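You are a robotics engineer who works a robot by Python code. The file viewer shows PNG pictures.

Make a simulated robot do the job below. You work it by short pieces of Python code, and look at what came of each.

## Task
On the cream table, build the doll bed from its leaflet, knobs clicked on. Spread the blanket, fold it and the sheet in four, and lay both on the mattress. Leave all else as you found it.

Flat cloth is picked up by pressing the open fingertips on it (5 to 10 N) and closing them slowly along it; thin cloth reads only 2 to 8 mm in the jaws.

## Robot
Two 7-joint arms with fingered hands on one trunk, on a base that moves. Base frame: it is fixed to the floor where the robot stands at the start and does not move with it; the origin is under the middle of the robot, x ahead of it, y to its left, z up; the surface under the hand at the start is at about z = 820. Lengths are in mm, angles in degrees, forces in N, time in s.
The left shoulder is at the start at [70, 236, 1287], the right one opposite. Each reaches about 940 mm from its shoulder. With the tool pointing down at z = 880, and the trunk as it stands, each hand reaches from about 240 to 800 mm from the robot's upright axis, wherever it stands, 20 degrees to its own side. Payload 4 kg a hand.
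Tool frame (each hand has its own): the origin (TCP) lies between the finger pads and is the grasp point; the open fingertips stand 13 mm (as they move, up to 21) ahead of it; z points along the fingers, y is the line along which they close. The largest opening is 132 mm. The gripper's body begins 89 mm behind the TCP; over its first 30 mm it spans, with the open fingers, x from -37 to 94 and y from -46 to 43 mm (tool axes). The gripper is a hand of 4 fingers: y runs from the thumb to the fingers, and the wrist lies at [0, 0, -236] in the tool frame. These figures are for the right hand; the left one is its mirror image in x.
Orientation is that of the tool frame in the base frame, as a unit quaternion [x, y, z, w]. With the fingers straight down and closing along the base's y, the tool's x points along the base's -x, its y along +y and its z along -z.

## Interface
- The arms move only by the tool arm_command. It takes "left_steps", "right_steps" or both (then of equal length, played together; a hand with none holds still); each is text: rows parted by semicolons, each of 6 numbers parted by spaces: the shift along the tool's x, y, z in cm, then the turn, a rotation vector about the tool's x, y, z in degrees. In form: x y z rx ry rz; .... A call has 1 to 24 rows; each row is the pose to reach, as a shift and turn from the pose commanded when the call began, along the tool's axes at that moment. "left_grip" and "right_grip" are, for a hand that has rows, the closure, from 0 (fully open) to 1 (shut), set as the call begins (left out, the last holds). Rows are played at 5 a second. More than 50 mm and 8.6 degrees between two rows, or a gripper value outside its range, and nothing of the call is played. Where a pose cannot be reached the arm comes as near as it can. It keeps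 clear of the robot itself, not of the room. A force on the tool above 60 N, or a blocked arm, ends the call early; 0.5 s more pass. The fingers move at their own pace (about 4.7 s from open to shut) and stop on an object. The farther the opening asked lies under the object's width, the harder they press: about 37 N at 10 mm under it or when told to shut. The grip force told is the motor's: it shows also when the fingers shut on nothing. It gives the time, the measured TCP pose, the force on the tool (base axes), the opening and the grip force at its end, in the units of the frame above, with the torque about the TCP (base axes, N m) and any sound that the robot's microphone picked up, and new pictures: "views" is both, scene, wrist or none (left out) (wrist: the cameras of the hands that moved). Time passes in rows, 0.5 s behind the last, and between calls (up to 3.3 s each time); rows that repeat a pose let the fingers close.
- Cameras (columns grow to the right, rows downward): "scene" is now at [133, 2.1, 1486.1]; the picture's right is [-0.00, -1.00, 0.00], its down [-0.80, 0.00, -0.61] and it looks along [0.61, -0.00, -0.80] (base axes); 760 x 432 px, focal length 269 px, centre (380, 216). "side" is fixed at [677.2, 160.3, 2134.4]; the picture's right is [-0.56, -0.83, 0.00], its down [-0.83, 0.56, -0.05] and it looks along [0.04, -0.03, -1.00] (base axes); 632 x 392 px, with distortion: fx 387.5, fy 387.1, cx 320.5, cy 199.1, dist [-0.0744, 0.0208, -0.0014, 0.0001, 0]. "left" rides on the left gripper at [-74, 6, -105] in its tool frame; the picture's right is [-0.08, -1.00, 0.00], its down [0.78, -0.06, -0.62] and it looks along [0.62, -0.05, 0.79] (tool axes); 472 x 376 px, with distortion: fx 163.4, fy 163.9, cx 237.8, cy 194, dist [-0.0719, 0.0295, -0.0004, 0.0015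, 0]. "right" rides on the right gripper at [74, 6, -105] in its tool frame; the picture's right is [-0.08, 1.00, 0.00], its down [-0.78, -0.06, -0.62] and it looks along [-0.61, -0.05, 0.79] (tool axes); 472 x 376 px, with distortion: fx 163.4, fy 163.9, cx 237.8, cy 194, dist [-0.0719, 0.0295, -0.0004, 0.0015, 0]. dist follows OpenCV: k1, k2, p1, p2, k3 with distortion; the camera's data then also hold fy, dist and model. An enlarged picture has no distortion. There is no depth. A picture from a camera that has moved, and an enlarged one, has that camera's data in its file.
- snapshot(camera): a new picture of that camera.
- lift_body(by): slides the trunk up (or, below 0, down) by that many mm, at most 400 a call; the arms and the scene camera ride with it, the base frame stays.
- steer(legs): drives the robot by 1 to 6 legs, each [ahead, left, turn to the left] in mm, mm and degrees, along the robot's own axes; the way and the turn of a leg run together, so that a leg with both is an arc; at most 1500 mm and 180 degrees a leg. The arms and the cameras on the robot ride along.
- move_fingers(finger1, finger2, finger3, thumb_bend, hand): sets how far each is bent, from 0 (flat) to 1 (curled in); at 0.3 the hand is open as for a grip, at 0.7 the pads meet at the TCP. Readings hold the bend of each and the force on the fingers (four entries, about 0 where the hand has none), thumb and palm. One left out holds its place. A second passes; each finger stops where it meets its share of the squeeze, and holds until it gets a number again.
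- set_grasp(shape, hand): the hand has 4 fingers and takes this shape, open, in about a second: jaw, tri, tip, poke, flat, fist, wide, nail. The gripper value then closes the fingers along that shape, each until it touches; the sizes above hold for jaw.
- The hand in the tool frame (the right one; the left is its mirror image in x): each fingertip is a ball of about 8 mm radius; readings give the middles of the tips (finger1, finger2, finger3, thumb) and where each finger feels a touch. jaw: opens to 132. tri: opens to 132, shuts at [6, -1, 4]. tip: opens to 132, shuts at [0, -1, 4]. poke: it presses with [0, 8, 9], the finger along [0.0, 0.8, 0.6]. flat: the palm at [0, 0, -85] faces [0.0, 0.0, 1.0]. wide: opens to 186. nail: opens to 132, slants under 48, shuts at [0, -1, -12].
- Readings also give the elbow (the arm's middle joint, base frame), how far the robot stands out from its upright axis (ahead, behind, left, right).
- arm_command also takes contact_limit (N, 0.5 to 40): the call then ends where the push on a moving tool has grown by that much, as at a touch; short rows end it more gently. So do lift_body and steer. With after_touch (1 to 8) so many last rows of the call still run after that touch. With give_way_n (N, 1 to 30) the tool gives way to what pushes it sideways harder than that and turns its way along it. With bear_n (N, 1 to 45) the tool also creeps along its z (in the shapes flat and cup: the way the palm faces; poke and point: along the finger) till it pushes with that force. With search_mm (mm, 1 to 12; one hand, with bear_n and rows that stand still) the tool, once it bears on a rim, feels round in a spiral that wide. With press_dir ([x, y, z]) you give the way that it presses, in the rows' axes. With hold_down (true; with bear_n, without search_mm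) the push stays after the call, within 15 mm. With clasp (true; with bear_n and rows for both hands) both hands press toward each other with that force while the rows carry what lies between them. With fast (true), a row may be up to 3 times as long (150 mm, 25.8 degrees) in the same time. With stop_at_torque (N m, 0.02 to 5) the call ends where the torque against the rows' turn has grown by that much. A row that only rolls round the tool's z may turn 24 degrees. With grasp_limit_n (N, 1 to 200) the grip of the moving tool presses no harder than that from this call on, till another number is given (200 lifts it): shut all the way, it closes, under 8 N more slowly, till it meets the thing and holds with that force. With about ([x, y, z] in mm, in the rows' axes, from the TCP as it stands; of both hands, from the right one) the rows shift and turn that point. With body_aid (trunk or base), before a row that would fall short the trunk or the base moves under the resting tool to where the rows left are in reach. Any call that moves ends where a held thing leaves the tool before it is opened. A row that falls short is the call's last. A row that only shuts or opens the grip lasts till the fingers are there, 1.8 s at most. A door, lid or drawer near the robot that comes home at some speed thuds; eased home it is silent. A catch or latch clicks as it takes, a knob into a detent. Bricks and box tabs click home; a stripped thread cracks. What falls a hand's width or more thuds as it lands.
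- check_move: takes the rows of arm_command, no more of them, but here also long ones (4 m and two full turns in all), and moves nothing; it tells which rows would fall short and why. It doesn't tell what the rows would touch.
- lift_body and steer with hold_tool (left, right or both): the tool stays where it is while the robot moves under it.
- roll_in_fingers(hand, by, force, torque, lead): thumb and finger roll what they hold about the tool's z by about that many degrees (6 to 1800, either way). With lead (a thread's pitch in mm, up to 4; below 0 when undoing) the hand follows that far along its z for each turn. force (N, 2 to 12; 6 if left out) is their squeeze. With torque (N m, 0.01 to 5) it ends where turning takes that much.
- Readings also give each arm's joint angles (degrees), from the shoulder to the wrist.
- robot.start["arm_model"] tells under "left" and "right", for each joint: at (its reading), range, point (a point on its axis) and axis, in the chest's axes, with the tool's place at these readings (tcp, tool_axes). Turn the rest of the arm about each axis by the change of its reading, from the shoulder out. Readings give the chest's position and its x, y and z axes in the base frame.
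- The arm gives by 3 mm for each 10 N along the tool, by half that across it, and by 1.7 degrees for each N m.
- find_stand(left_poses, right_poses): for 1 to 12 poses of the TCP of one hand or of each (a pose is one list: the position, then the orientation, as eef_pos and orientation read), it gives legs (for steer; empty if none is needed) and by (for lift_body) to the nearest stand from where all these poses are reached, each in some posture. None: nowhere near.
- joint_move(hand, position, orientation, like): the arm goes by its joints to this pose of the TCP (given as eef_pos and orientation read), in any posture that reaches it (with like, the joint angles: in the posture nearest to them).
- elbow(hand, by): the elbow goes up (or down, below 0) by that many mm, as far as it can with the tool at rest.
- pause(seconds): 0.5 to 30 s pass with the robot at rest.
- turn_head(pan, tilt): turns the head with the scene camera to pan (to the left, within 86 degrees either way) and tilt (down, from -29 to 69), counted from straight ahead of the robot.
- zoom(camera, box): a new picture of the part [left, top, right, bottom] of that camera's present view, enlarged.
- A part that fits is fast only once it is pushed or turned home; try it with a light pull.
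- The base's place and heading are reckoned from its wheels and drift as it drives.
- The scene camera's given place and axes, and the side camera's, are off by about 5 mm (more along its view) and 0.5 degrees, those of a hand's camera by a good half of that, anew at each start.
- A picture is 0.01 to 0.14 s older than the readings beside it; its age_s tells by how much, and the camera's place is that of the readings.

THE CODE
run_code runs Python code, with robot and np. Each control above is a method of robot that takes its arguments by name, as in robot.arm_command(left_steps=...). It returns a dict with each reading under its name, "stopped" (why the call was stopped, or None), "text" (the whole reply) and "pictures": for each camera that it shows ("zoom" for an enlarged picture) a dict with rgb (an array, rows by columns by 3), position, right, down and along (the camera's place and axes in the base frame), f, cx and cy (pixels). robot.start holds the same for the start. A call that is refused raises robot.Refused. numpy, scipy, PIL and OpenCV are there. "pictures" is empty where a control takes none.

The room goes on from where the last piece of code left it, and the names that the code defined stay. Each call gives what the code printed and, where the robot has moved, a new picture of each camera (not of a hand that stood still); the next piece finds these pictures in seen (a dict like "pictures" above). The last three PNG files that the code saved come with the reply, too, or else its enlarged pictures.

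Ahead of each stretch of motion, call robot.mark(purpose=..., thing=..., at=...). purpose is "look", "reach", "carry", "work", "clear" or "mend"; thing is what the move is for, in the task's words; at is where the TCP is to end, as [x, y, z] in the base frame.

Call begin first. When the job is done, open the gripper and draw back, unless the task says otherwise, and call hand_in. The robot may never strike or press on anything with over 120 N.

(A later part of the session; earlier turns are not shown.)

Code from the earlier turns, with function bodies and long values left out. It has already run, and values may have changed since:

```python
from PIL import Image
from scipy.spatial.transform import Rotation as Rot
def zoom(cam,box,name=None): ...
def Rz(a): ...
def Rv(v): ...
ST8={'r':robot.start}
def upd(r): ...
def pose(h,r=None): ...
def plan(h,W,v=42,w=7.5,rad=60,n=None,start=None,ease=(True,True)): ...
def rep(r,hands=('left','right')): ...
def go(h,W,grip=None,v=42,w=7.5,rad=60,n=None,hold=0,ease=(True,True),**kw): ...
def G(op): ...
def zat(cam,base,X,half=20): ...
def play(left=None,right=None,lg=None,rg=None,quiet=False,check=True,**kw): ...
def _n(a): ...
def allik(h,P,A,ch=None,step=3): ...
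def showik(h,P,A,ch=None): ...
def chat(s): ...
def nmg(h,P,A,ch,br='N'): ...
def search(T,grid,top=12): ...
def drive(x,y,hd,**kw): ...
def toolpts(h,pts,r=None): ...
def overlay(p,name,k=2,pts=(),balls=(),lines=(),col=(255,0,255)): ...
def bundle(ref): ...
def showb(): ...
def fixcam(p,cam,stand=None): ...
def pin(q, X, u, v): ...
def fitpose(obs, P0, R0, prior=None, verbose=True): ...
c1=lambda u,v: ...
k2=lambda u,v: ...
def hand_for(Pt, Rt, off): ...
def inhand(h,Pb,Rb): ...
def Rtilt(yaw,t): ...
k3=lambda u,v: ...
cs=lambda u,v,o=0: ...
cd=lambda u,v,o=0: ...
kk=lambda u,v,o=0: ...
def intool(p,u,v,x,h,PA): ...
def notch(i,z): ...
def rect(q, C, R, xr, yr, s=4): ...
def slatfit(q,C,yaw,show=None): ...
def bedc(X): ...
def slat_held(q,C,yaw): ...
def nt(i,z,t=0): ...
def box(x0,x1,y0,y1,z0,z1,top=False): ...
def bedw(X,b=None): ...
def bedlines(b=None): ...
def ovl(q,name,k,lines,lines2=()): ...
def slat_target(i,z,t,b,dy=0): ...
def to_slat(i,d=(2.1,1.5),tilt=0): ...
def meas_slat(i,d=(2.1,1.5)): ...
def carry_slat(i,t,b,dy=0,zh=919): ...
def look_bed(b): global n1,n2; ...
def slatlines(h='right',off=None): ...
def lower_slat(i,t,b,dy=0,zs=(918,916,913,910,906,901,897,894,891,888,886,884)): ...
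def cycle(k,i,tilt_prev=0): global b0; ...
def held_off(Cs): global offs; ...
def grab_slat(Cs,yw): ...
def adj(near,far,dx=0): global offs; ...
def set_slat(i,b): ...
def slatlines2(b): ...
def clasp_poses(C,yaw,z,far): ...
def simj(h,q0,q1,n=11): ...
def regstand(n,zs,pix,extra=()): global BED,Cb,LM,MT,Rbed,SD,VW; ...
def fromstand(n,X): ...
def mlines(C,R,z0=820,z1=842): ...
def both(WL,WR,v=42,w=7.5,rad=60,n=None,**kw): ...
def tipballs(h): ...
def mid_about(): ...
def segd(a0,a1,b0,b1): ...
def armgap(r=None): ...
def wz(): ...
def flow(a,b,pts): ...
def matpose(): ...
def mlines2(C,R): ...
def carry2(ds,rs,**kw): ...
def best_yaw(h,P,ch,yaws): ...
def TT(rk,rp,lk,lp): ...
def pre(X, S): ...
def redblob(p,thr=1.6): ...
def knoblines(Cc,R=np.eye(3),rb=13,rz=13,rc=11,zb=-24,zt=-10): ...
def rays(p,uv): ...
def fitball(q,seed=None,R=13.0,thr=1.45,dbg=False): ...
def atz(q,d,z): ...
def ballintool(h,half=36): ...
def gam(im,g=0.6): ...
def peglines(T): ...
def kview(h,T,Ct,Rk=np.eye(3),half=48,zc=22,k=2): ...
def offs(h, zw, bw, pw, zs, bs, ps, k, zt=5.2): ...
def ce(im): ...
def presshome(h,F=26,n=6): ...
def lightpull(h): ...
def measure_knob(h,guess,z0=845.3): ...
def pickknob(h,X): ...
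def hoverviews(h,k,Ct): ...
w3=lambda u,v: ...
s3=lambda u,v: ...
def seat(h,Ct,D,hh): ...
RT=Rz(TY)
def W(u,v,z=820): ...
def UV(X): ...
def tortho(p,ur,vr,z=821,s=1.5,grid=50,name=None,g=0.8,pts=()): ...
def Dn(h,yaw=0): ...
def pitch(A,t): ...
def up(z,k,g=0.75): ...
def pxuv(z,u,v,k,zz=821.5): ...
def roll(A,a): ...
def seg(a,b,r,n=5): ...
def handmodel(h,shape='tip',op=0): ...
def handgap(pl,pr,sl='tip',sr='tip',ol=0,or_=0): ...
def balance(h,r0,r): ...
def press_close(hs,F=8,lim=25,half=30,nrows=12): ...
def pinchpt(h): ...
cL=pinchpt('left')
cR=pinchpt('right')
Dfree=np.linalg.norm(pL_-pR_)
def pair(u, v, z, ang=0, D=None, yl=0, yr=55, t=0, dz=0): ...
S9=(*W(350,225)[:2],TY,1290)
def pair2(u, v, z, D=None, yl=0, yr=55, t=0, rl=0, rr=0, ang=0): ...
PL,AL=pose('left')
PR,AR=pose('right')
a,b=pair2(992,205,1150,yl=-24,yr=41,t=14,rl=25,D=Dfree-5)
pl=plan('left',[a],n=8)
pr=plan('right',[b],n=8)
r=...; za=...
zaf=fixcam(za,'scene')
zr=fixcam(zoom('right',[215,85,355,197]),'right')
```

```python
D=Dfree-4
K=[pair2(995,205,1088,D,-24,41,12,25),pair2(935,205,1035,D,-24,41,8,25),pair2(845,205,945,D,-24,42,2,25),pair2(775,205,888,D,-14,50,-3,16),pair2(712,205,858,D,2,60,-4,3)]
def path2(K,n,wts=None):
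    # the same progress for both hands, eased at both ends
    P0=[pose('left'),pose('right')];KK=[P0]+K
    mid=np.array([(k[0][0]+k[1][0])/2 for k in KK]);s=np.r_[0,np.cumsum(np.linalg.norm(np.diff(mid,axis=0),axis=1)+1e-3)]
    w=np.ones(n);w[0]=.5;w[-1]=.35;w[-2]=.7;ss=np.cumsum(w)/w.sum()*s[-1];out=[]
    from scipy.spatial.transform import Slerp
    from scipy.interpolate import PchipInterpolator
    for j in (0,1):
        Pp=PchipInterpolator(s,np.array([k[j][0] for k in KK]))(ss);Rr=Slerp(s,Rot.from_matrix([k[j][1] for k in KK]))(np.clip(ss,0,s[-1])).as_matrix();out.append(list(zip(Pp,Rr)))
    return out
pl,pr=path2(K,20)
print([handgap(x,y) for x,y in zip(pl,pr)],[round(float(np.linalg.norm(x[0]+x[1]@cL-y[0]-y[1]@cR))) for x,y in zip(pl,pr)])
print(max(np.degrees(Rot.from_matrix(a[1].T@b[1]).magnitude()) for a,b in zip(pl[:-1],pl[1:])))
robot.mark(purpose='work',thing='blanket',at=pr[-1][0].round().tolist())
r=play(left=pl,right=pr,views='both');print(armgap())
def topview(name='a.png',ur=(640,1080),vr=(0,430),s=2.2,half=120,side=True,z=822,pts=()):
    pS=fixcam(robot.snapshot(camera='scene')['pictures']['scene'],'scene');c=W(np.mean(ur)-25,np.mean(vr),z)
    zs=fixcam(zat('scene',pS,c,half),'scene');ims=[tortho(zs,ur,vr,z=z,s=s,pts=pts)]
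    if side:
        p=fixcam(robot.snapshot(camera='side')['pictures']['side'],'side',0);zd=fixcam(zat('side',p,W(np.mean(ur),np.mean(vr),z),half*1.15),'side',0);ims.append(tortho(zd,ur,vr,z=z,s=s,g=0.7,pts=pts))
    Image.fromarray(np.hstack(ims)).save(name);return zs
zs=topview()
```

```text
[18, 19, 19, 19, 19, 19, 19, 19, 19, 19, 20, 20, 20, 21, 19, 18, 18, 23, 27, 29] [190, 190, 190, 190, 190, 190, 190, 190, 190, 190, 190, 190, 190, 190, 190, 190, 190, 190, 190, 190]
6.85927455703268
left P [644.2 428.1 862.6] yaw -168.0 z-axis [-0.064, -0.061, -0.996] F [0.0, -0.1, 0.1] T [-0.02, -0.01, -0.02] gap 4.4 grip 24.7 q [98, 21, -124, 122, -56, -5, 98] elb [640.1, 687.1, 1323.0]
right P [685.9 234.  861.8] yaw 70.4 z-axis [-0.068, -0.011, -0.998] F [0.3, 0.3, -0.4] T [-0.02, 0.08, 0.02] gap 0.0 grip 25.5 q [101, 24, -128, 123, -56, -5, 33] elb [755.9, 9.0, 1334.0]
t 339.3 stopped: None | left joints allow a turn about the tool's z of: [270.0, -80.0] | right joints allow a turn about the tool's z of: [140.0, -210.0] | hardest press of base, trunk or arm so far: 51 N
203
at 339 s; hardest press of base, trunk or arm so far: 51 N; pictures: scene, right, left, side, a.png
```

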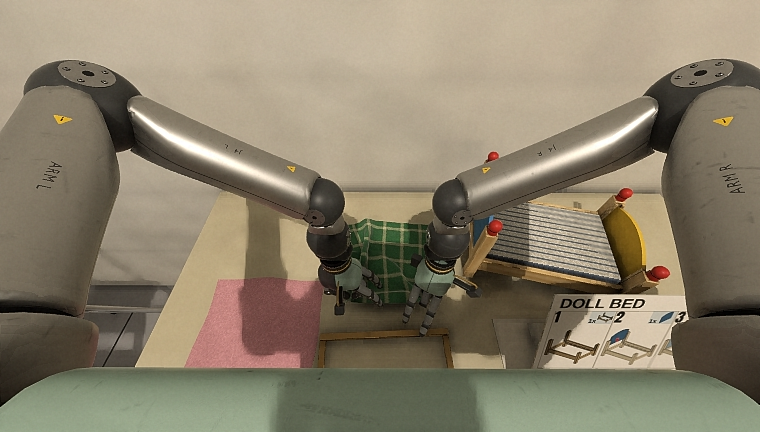

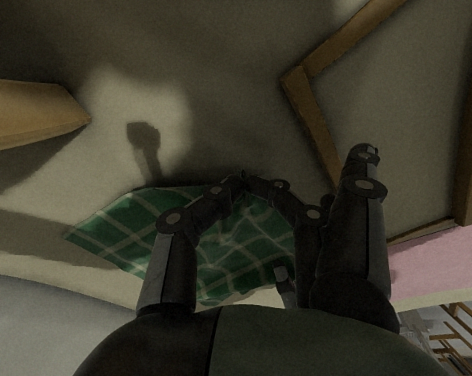

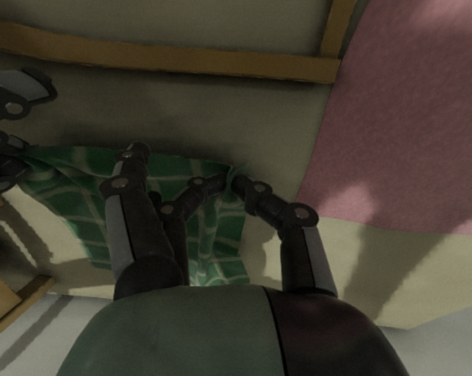

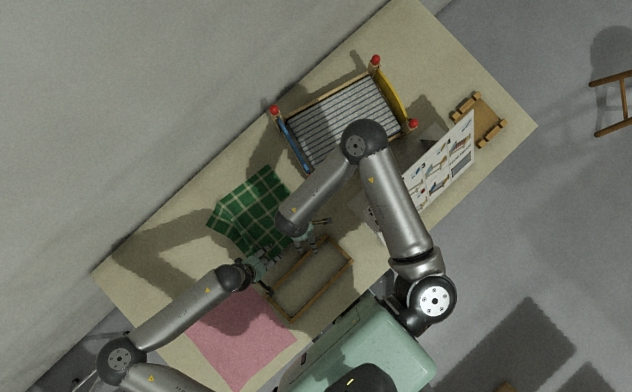

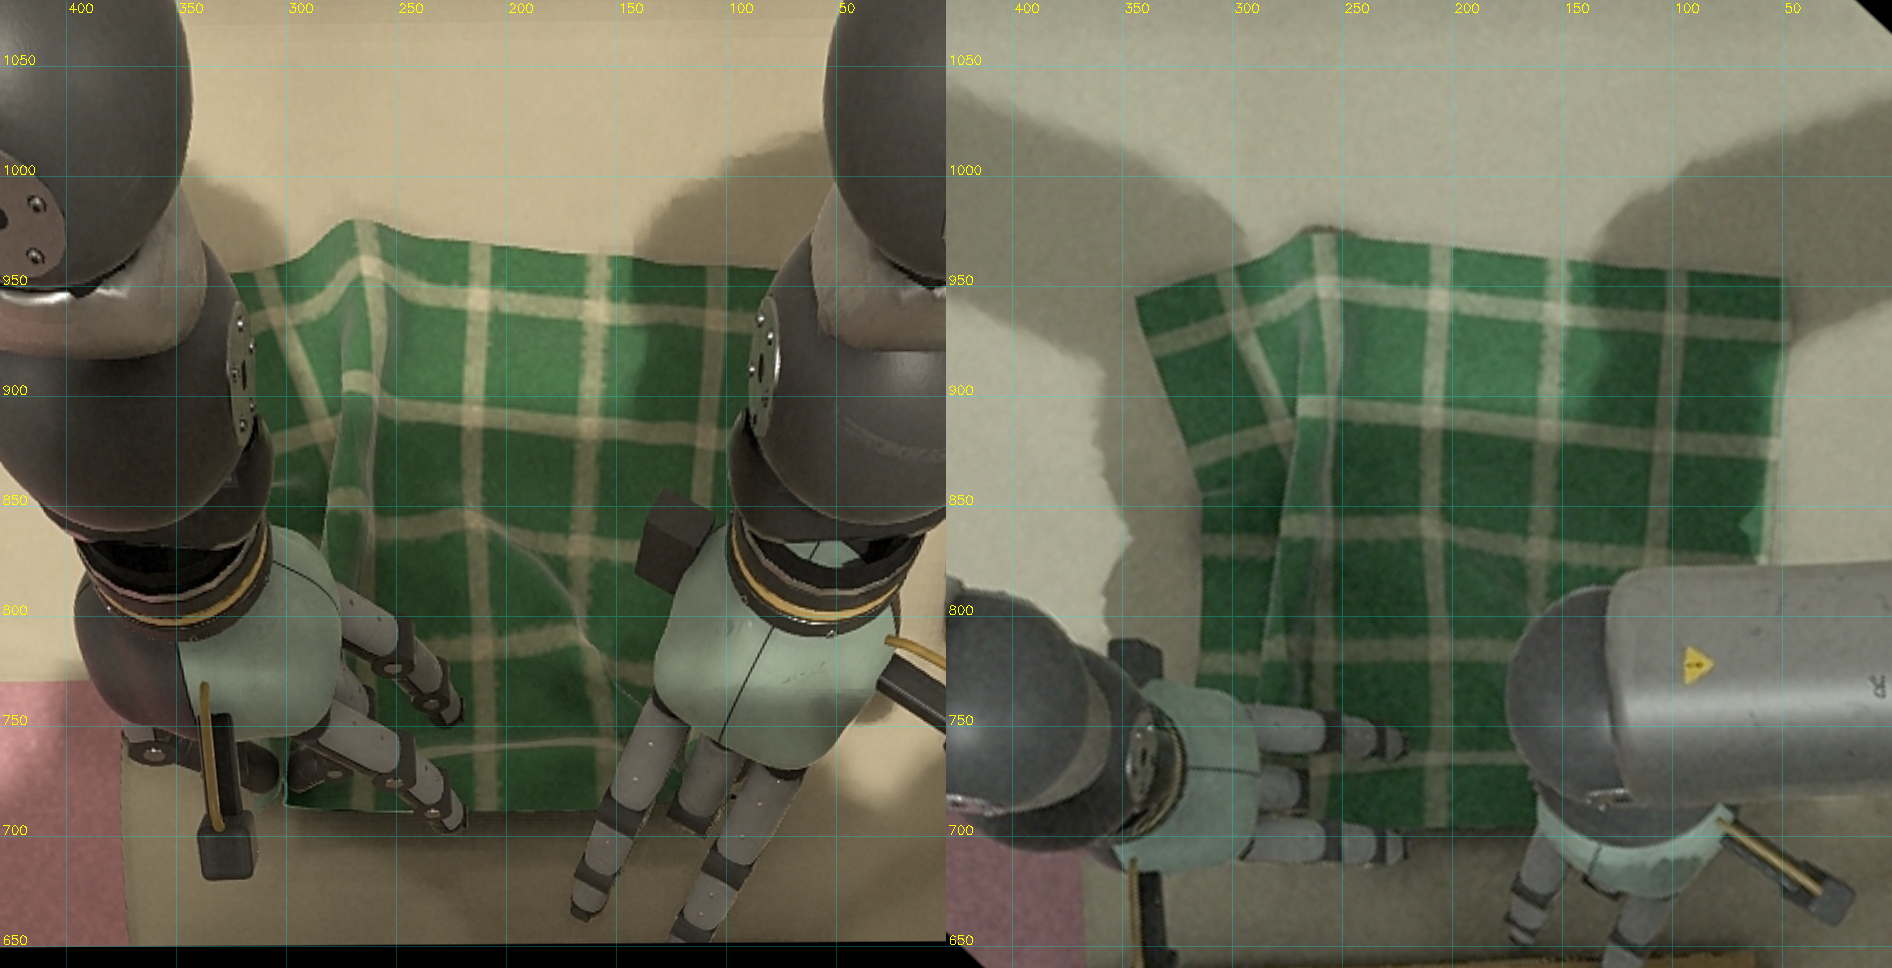

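```python
AL2=roll(Dn('left',0),-0.4);g=W(712,299,0)-AL2@cL;g[2]=838
robot.mark(purpose='work',thing='blanket',at=g.round().tolist())
r=go('left',[(g,AL2)],v=10)
r0=r
r=upd(robot.arm_command(left_steps='; '.join(['0 0 0 0 0 0']*4),bear_n=5,views='wrist'));rep(r,['left']);print(balance('left',r0,r))
zl=zoom('left',[170,130,320,250]);Image.fromarray(up(zl,2.0,0.55)).save('a.png')
```

```text
left P [647.2 427.4 838.2] yaw -169.7 z-axis [-0.003, -0.012, -1.0] F [0.0, 0.1, 0.4] T [-0.06, 0.01, -0.01] gap 4.4 grip 25.3 q [96, 17, -126, 120, -57, -12, 98] elb [650.2, 667.9, 1306.9]
t 341.1 stopped: None | left joints allow a turn about the tool's z of: [280.0, -80.0] | hardest press of base, trunk or arm so far: 51 N
left P [647.  427.4 834.3] yaw -169.7 z-axis [-0.003, -0.012, -1.0] F [-0.4, 0.4, 3.4] T [-0.08, -0.04, -0.02] gap 4.4 grip 25.0 q [95, 17, -126, 120, -56, -12, 98] elb [651.0, 667.0, 1303.1]
t 342.2 stopped: None | left_mean force: [-0.18, 0.26, 1.62] | right_mean force: [0.45, 0.35, -0.45] | left joints allow a turn about the tool's z of: [270.0, -80.0] | hardest press of base, trunk or arm so far: 51 N
(np.float64(16.80524637333653), np.float64(11.070039297179932), np.float64(3.0))
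at 342 s; hardest press of base, trunk or arm so far: 51 N; pictures: scene, left, side, a.png
```

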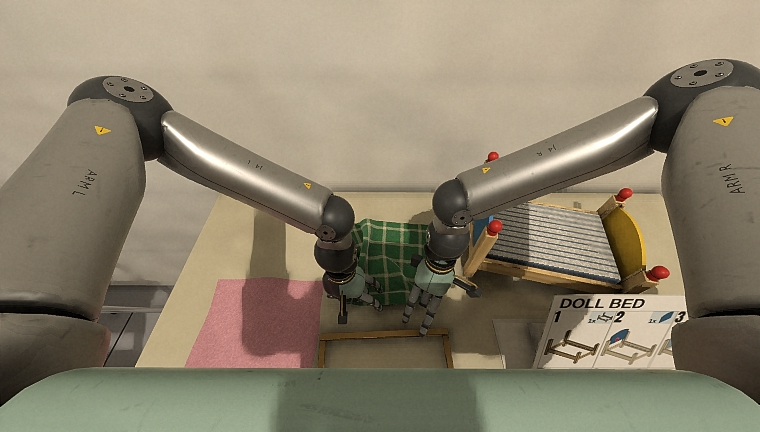

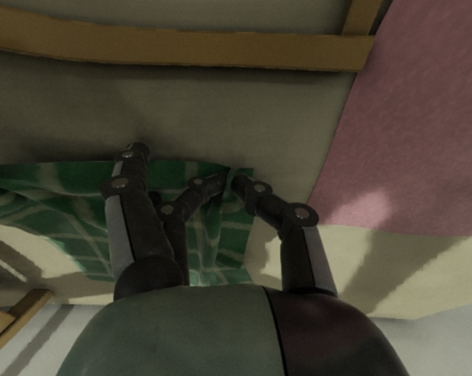

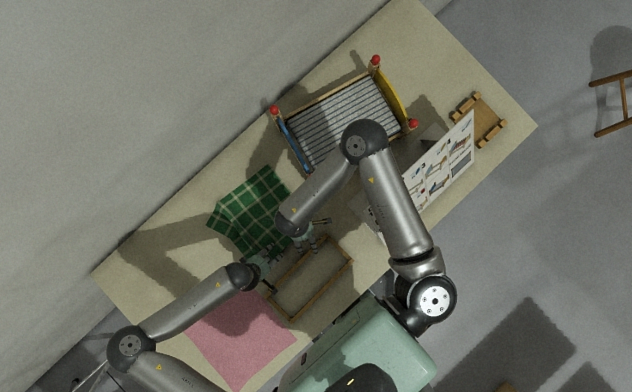

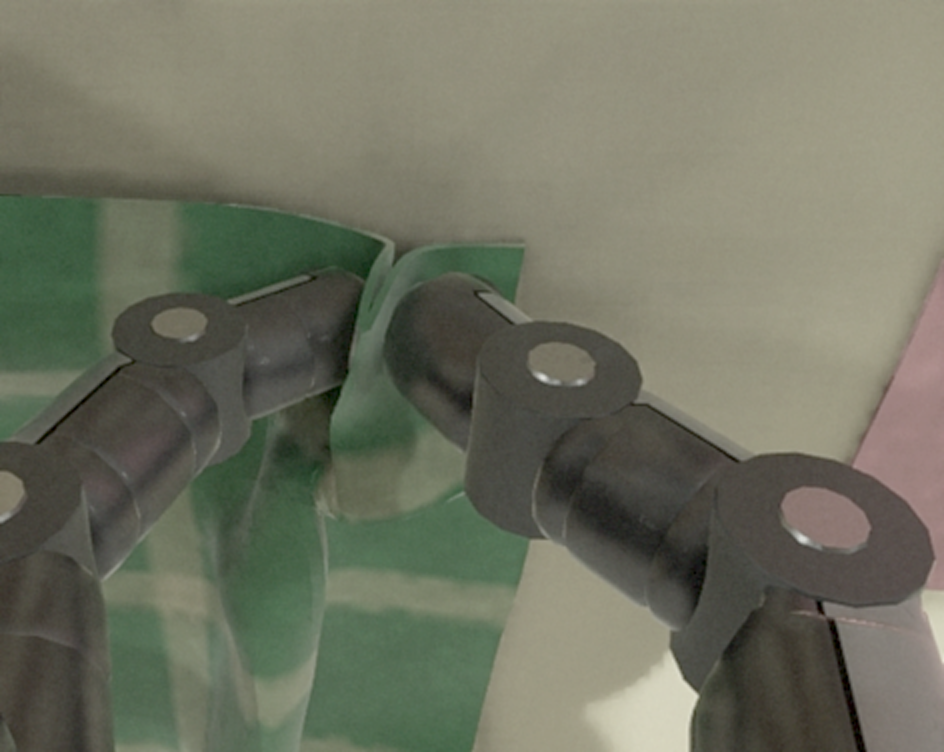

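```python
def unbuckle(hs,shift=15,op=44,n=10,F=6,ro=-0.5):
    a={}
    for h in hs:
        a[h+'_steps']='; '.join('0 %.3f 0 %.2f 0 0'%(-shift/10*((i+1)/n)**1.2,ro*min(1,(i+1)/3)) for i in range(n));a[h+'_grip']=G(op)
    r=upd(robot.arm_command(**a,bear_n=F,views='wrist'));rep(r,hs)
    for h in hs: print(r[h+'_fingertips'])
    return r
r=unbuckle(['left'])
zs=topview()
zl=zoom('left',[150,120,340,270]);Image.fromarray(up(zl,2.0,0.55)).save('b.png')
```

```text
left P [645.8 440.6 835.3] yaw -169.7 z-axis [0.001, -0.014, -1.0] F [0.4, -2.1, 8.0] T [0.26, 0.03, -0.01] gap 46.0 grip 0.0 q [96, 19, -126, 121, -56, -12, 96] elb [645.0, 680.9, 1304.9]
t 344.7 stopped: None | left joints allow a turn about the tool's z of: [270.0, -80.0] | hardest press of base, trunk or arm so far: 51 N
[[-23.2, 102.7, -12.2], [0.4, 29.9, 5.7], [22.9, 102.3, -11.3], [0.3, -34.0, 4.3]]
at 345 s; hardest press of base, trunk or arm so far: 51 N; pictures: scene, left, side, a.png, b.png
```

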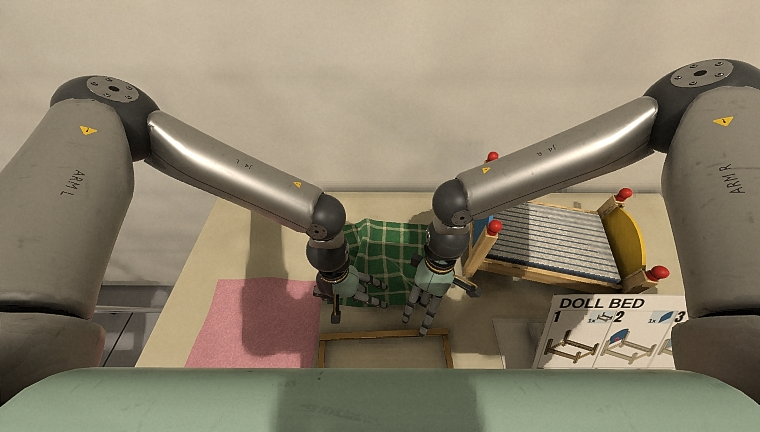

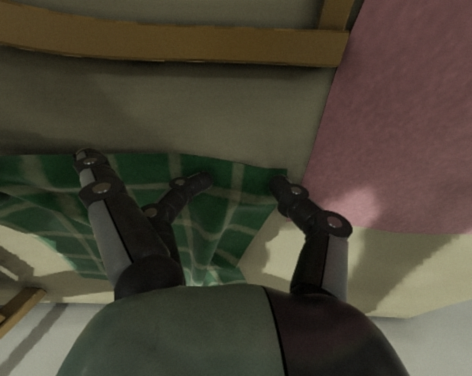

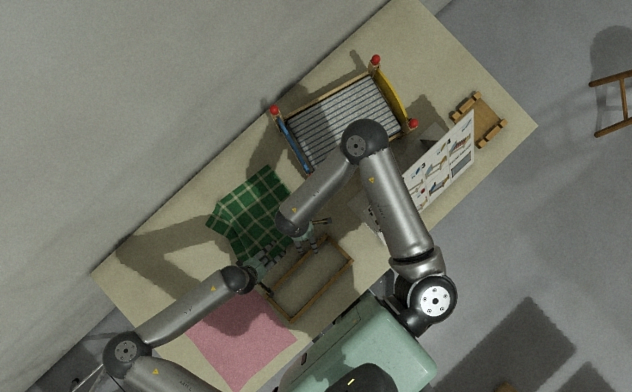

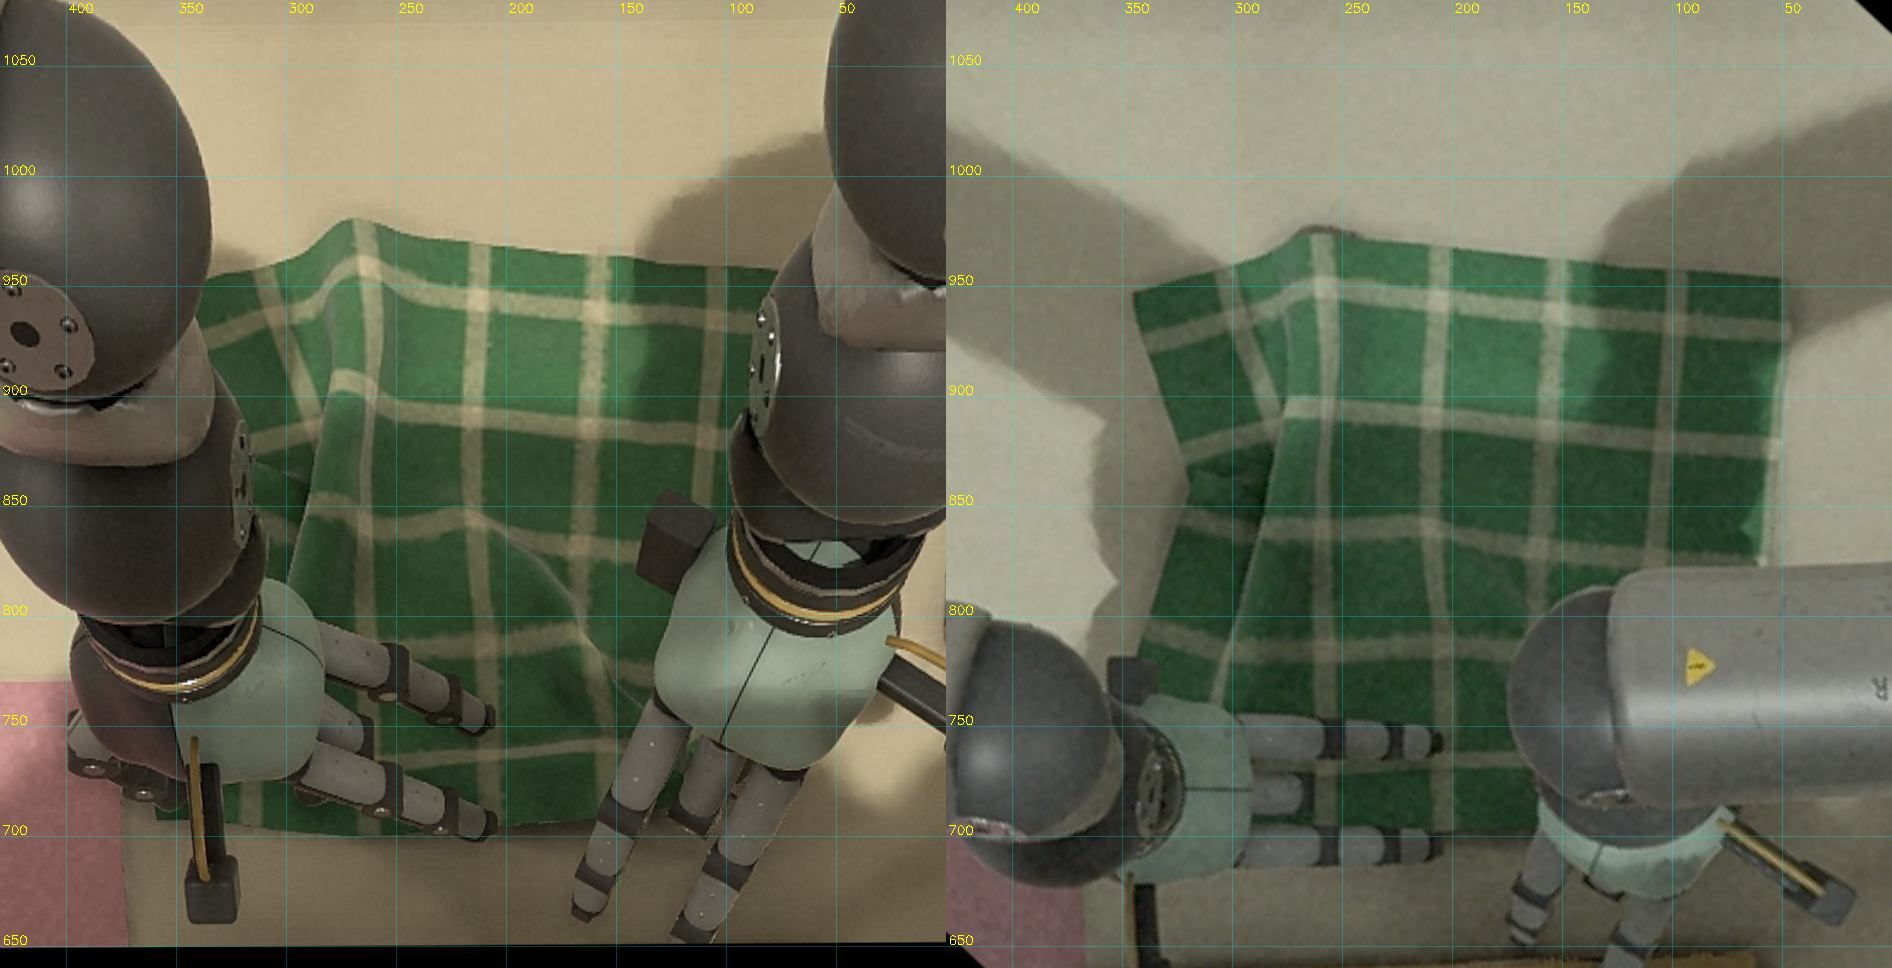

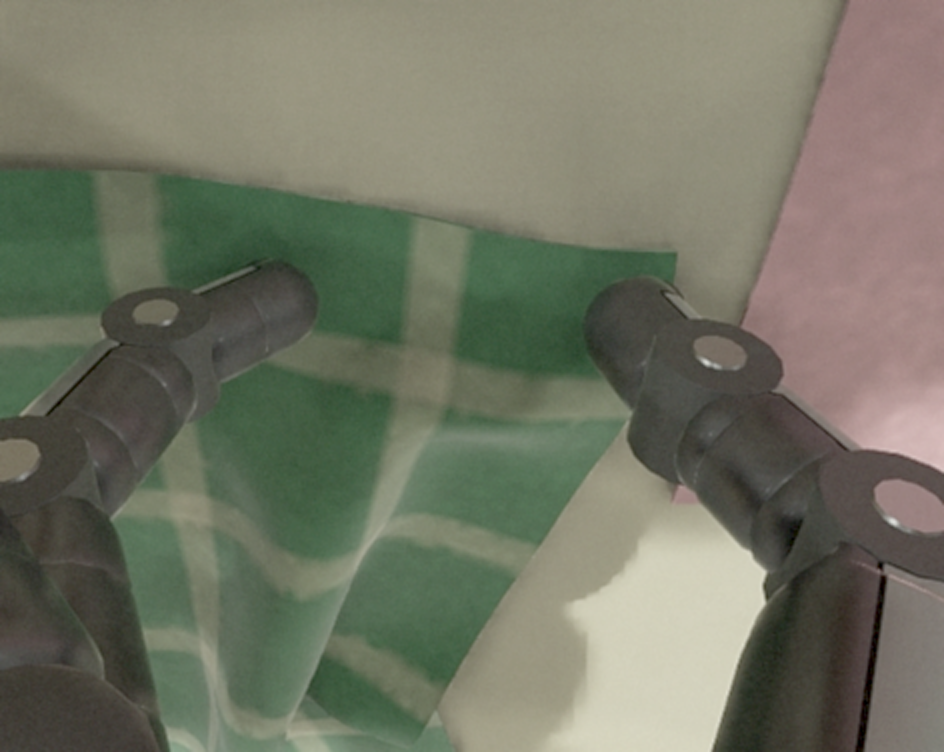

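```python
PL,AL=pose('left');PR,AR=pose('right')
AL2=roll(Dn('left',0),-0.6);AR2=roll(Dn('right',0),-0.6)
gl=W(862,276,838.5);gr=W(712,109,0)-AR2@cR;gr[2]=840
off=np.array([0,0,3.0])   # the left is still commanded 3 mm into the table
pl=plan('left',[(PL+[0,0,28],AL2),(W(850,280,866),AL2),(gl,AL2)],n=13,rad=20);pl=[(p+off,A) for p,A in pl]
pr=[(PR,AR)]*3+plan('right',[(gr+[0,0,12],Dn('right',12)),(gr,AR2)],n=10,w=8)
print([handgap(x,y,ol=44) for x,y in zip(pl,pr)],max(np.degrees(Rot.from_matrix(a[1].T@b[1]).magnitude()) for a,b in zip(pr[:-1],pr[1:])))
robot.mark(purpose='work',thing='blanket',at=gl.round().tolist())
r=play(left=pl,right=pr,views='wrist');print(armgap())
zl=zoom('left',[150,120,340,270]);zr=zoom('right',[170,130,320,250]);Image.fromarray(np.hstack([up(zl,2.0,0.6),up(zr,2.0,0.5)])).save('b.png')
```

```text
[39, 40, 45, 49, 52, 56, 62, 67, 73, 79, 83, 82, 81] 7.0049477833813985
left P [798.2 425.1 838.4] yaw -169.8 z-axis [0.004, -0.018, -1.0] F [-0.1, 0.4, 0.7] T [-0.08, 0.0, 0.0] gap 44.4 grip 0.1 q [96, 11, -124, 91, -56, 5, 80] elb [663.9, 631.8, 1306.1]
right P [683.4 230.7 840.2] yaw 10.0 z-axis [0.001, 0.008, -1.0] F [0.5, 0.2, -0.2] T [-0.01, 0.1, 0.03] gap 0.0 grip 25.3 q [94, 26, -124, 124, -60, -14, 93] elb [756.2, -4.1, 1296.9]
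t 347.9 stopped: None | left joints allow a turn about the tool's z of: [260.0, -100.0] | right joints allow a turn about the tool's z of: [80.0, -270.0] | hardest press of base, trunk or arm so far: 51 N
215
at 348 s; hardest press of base, trunk or arm so far: 51 N; pictures: scene, right, left, side, b.png
```

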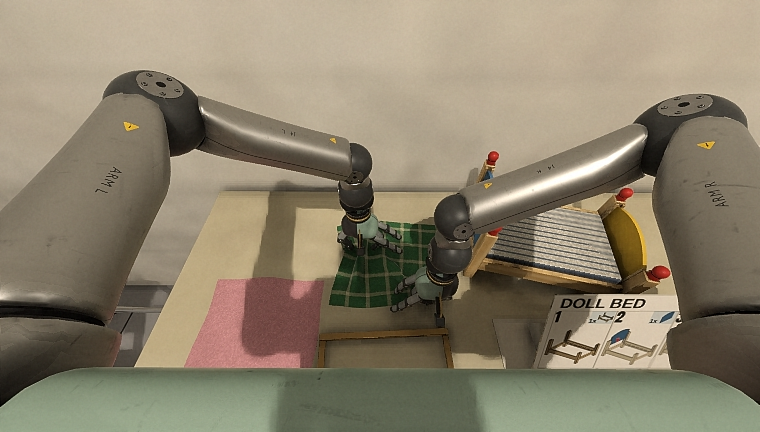

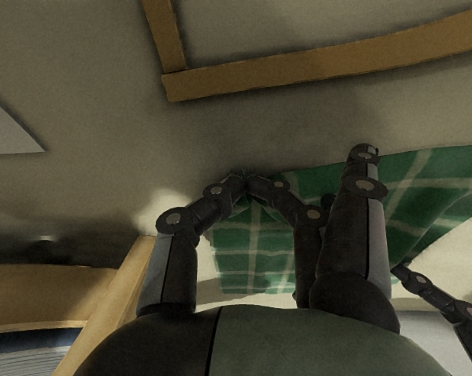

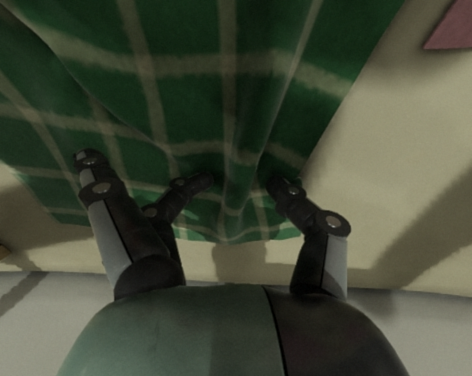

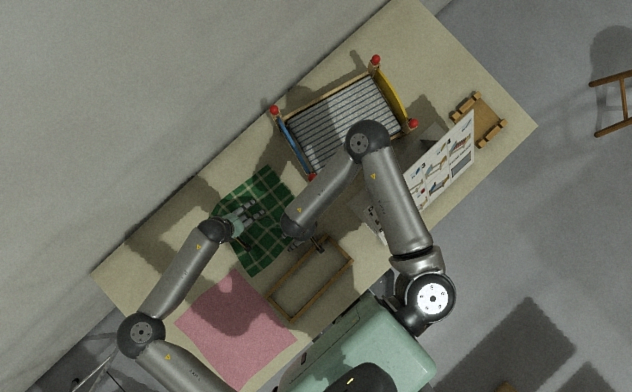

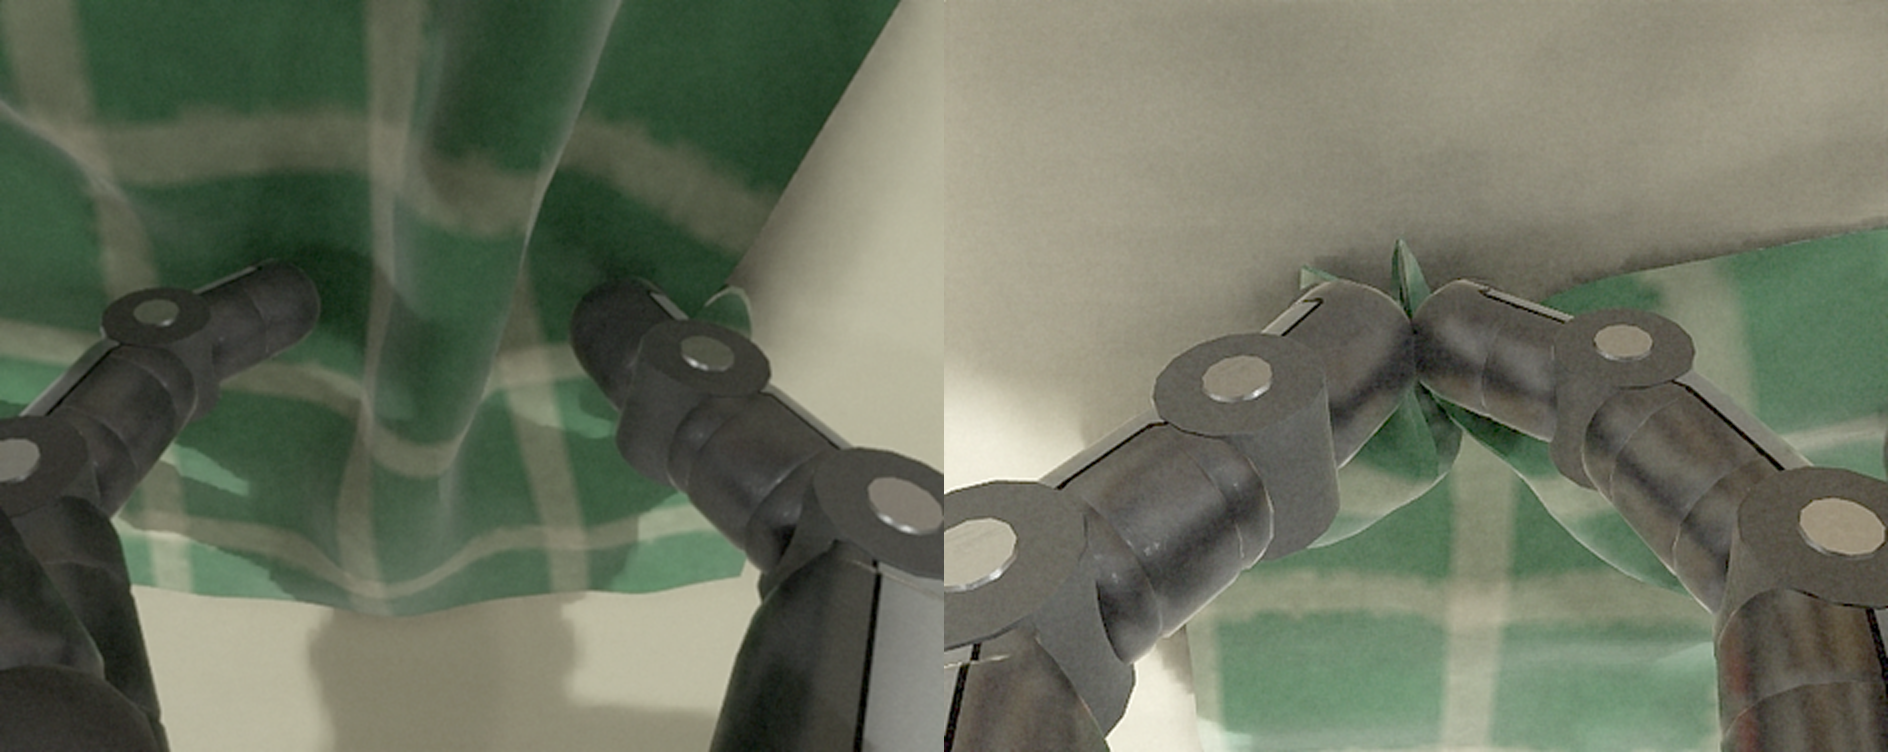

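```python
r0=ST8['r']
r=upd(robot.arm_command(left_steps='; '.join(['0 0 0 0 0 0']*4),right_steps='; '.join(['0 0 0 0 0 0']*4),bear_n=6,views='none'));rep(r)
print(balance('left',r0,r),balance('right',r0,r))
n=10
f=lambda sh,ro,p:'; '.join('0 %.3f 0 %.2f 0 0'%(-sh/10*min(1,((i+1)/n))**p,ro*min(1,(i+1)/3)) for i in range(n))
r=upd(robot.arm_command(left_steps=f(19,0,0.8),right_steps=f(21,-0.2,1.2),left_grip=G(82),right_grip=G(50),bear_n=6,views='wrist'));rep(r)
zs=topview()
```

```text
left P [797.8 425.6 835.4] yaw -169.8 z-axis [0.005, -0.016, -1.0] F [0.1, 0.3, 3.4] T [0.04, -0.01, -0.01] gap 44.6 grip 0.1 q [95, 11, -124, 91, -56, 4, 80] elb [663.8, 631.0, 1303.0]
right P [683.1 230.9 836.9] yaw 10.1 z-axis [0.001, 0.008, -1.0] F [0.1, 0.1, 6.3] T [-0.01, 0.08, 0.01] gap 0.0 grip 25.4 q [94, 26, -124, 124, -60, -15, 92] elb [755.8, -3.2, 1294.0]
t 348.9 stopped: None | left_mean force: [-0.13, 0.33, 1.78] | right_mean force: [0.39, 0.13, 2.58] | left joints allow a turn about the tool's z of: [260.0, -100.0] | right joints allow a turn about the tool's z of: [80.0, -270.0] | hardest press of base, trunk or arm so far: 51 N
(np.float64(10.509427358856763), np.float64(-44.04497897613676), np.float64(2.7)) (np.float64(-3.900674483066351), np.float64(-0.595799647399969), np.float64(6.5))
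left P [795.4 443.5 833.7] yaw -169.9 z-axis [0.003, -0.006, -1.0] F [-0.3, -1.3, 6.4] T [0.22, -0.01, 0.01] gap 80.5 grip 0.1 q [95, 13, -125, 92, -56, 4, 78] elb [660.1, 643.1, 1303.9]
right P [687.8 212.4 836.2] yaw 10.0 z-axis [0.003, 0.016, -1.0] F [-0.1, 3.8, 10.2] T [-0.12, 0.07, 0.01] gap 58.4 grip 0.1 q [94, 30, -126, 125, -59, -16, 89] elb [750.1, -27.0, 1295.0]
t 351.4 stopped: None | right_touch: [-, -, -, [-1.4, -41.0, 14.1]] | left joints allow a turn about the tool's z of: [260.0, -110.0] | right joints allow a turn about the tool's z of: [80.0, -260.0] | hardest press of base, trunk or arm so far: 51 N
at 352 s; hardest press of base, trunk or arm so far: 51 N; pictures: scene, right, left, side, a.png
```

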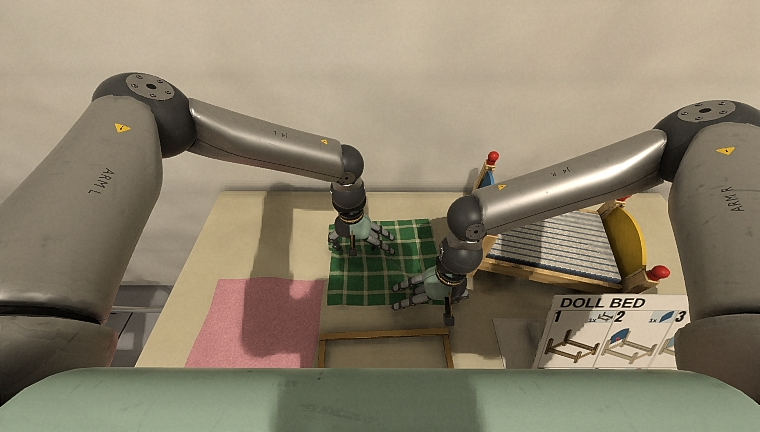

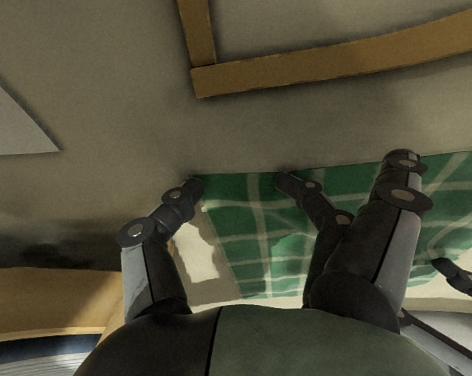

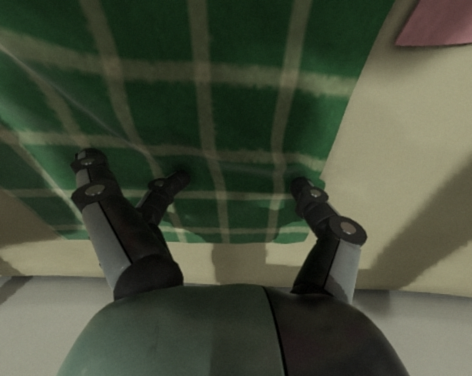

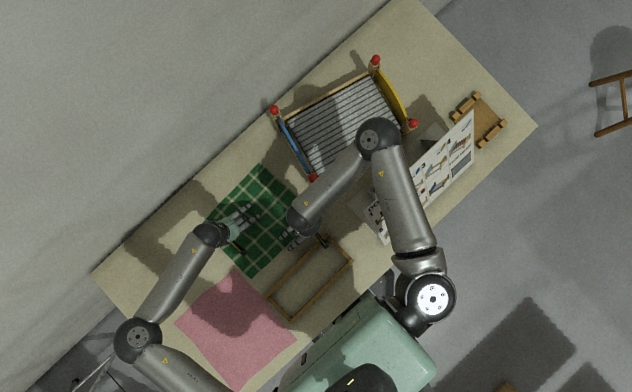

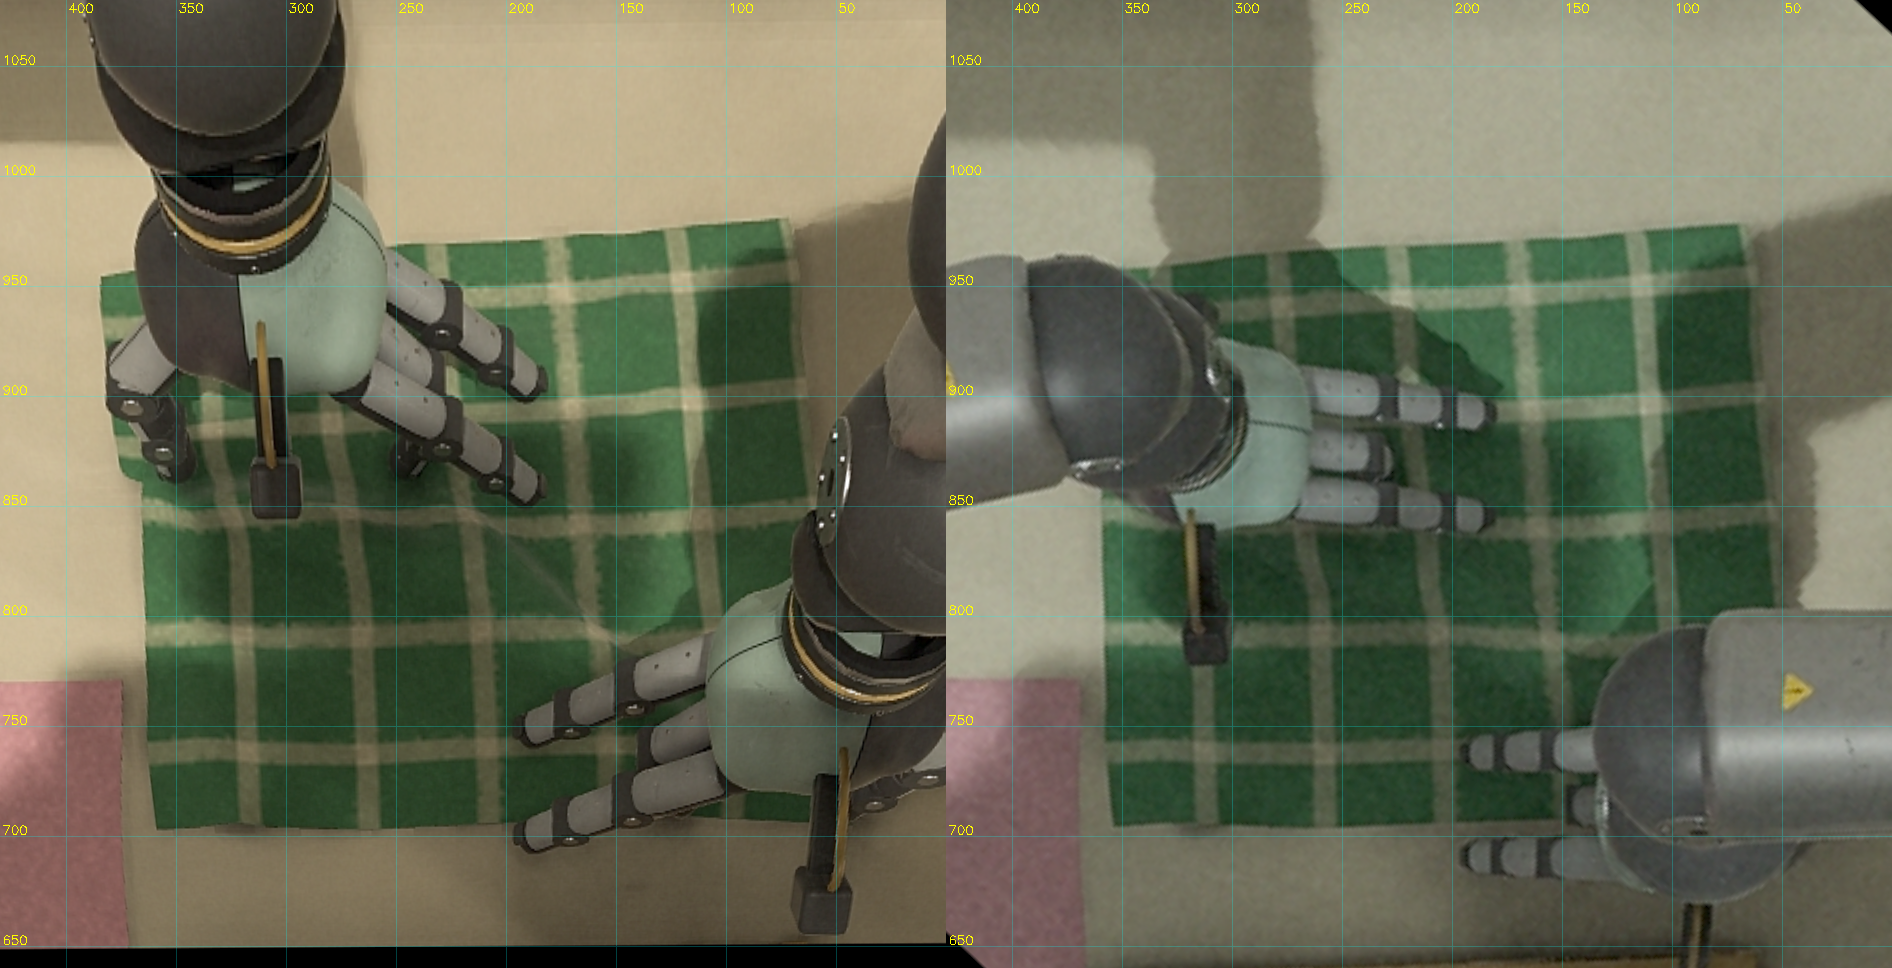

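```python
PL,AL=pose('left');PR,AR=pose('right')
AL2=roll(Dn('left',4),-0.4);gl=W(932,338,837.5)
off=np.array([0,0,3.0])
pl=plan('left',[(PL+[0,0,30],AL),(gl+[0,0,26],AL2),(gl,AL2)],n=10,rad=18);pl=[(p+off,A) for p,A in pl]
pr=plan('right',[(PR+[0,0,40],AR),(W(700,150,900),Dn('right',0))],n=10,rad=25);pr=[(p+off,A) for p,A in pr]
robot.mark(purpose='reach',thing='blanket',at=gl.round().tolist())
# the fingers keep their opening until they are off the cloth
r=play(left=pl,right=pr,views='wrist');print(r['left_fingertips'])
zs=topview(pts=[UV(t)[:2] for t in toolpts('left',r['left_fingertips'])])
```

```text
left P [857.3 498.1 838.3] yaw -166.1 z-axis [-0.002, -0.014, -1.0] F [-0.5, 0.2, 0.6] T [-0.04, -0.08, 0.0] gap 83.5 grip 0.1 q [94, 14, -126, 78, -56, 12, 69] elb [656.9, 651.0, 1299.0]
right P [661.5 269.6 898.9] yaw 10.4 z-axis [-0.0, 0.002, -1.0] F [0.6, -0.2, -0.3] T [0.04, 0.11, 0.01] gap 50.6 grip 0.0 q [100, 20, -117, 129, -65, -8, 105] elb [758.8, 35.2, 1333.9]
t 354.6 stopped: None | left joints allow a turn about the tool's z of: [250.0, -120.0] | right joints allow a turn about the tool's z of: [70.0, -280.0] | hardest press of base, trunk or arm so far: 51 N
[[-22.8, 101.9, -12.7], [-0.1, 49.4, 5.3], [22.9, 102.3, -11.3], [-0.4, -50.7, 4.4]]
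at 355 s; hardest press of base, trunk or arm so far: 51 N; pictures: scene, right, left, side, a.png
```

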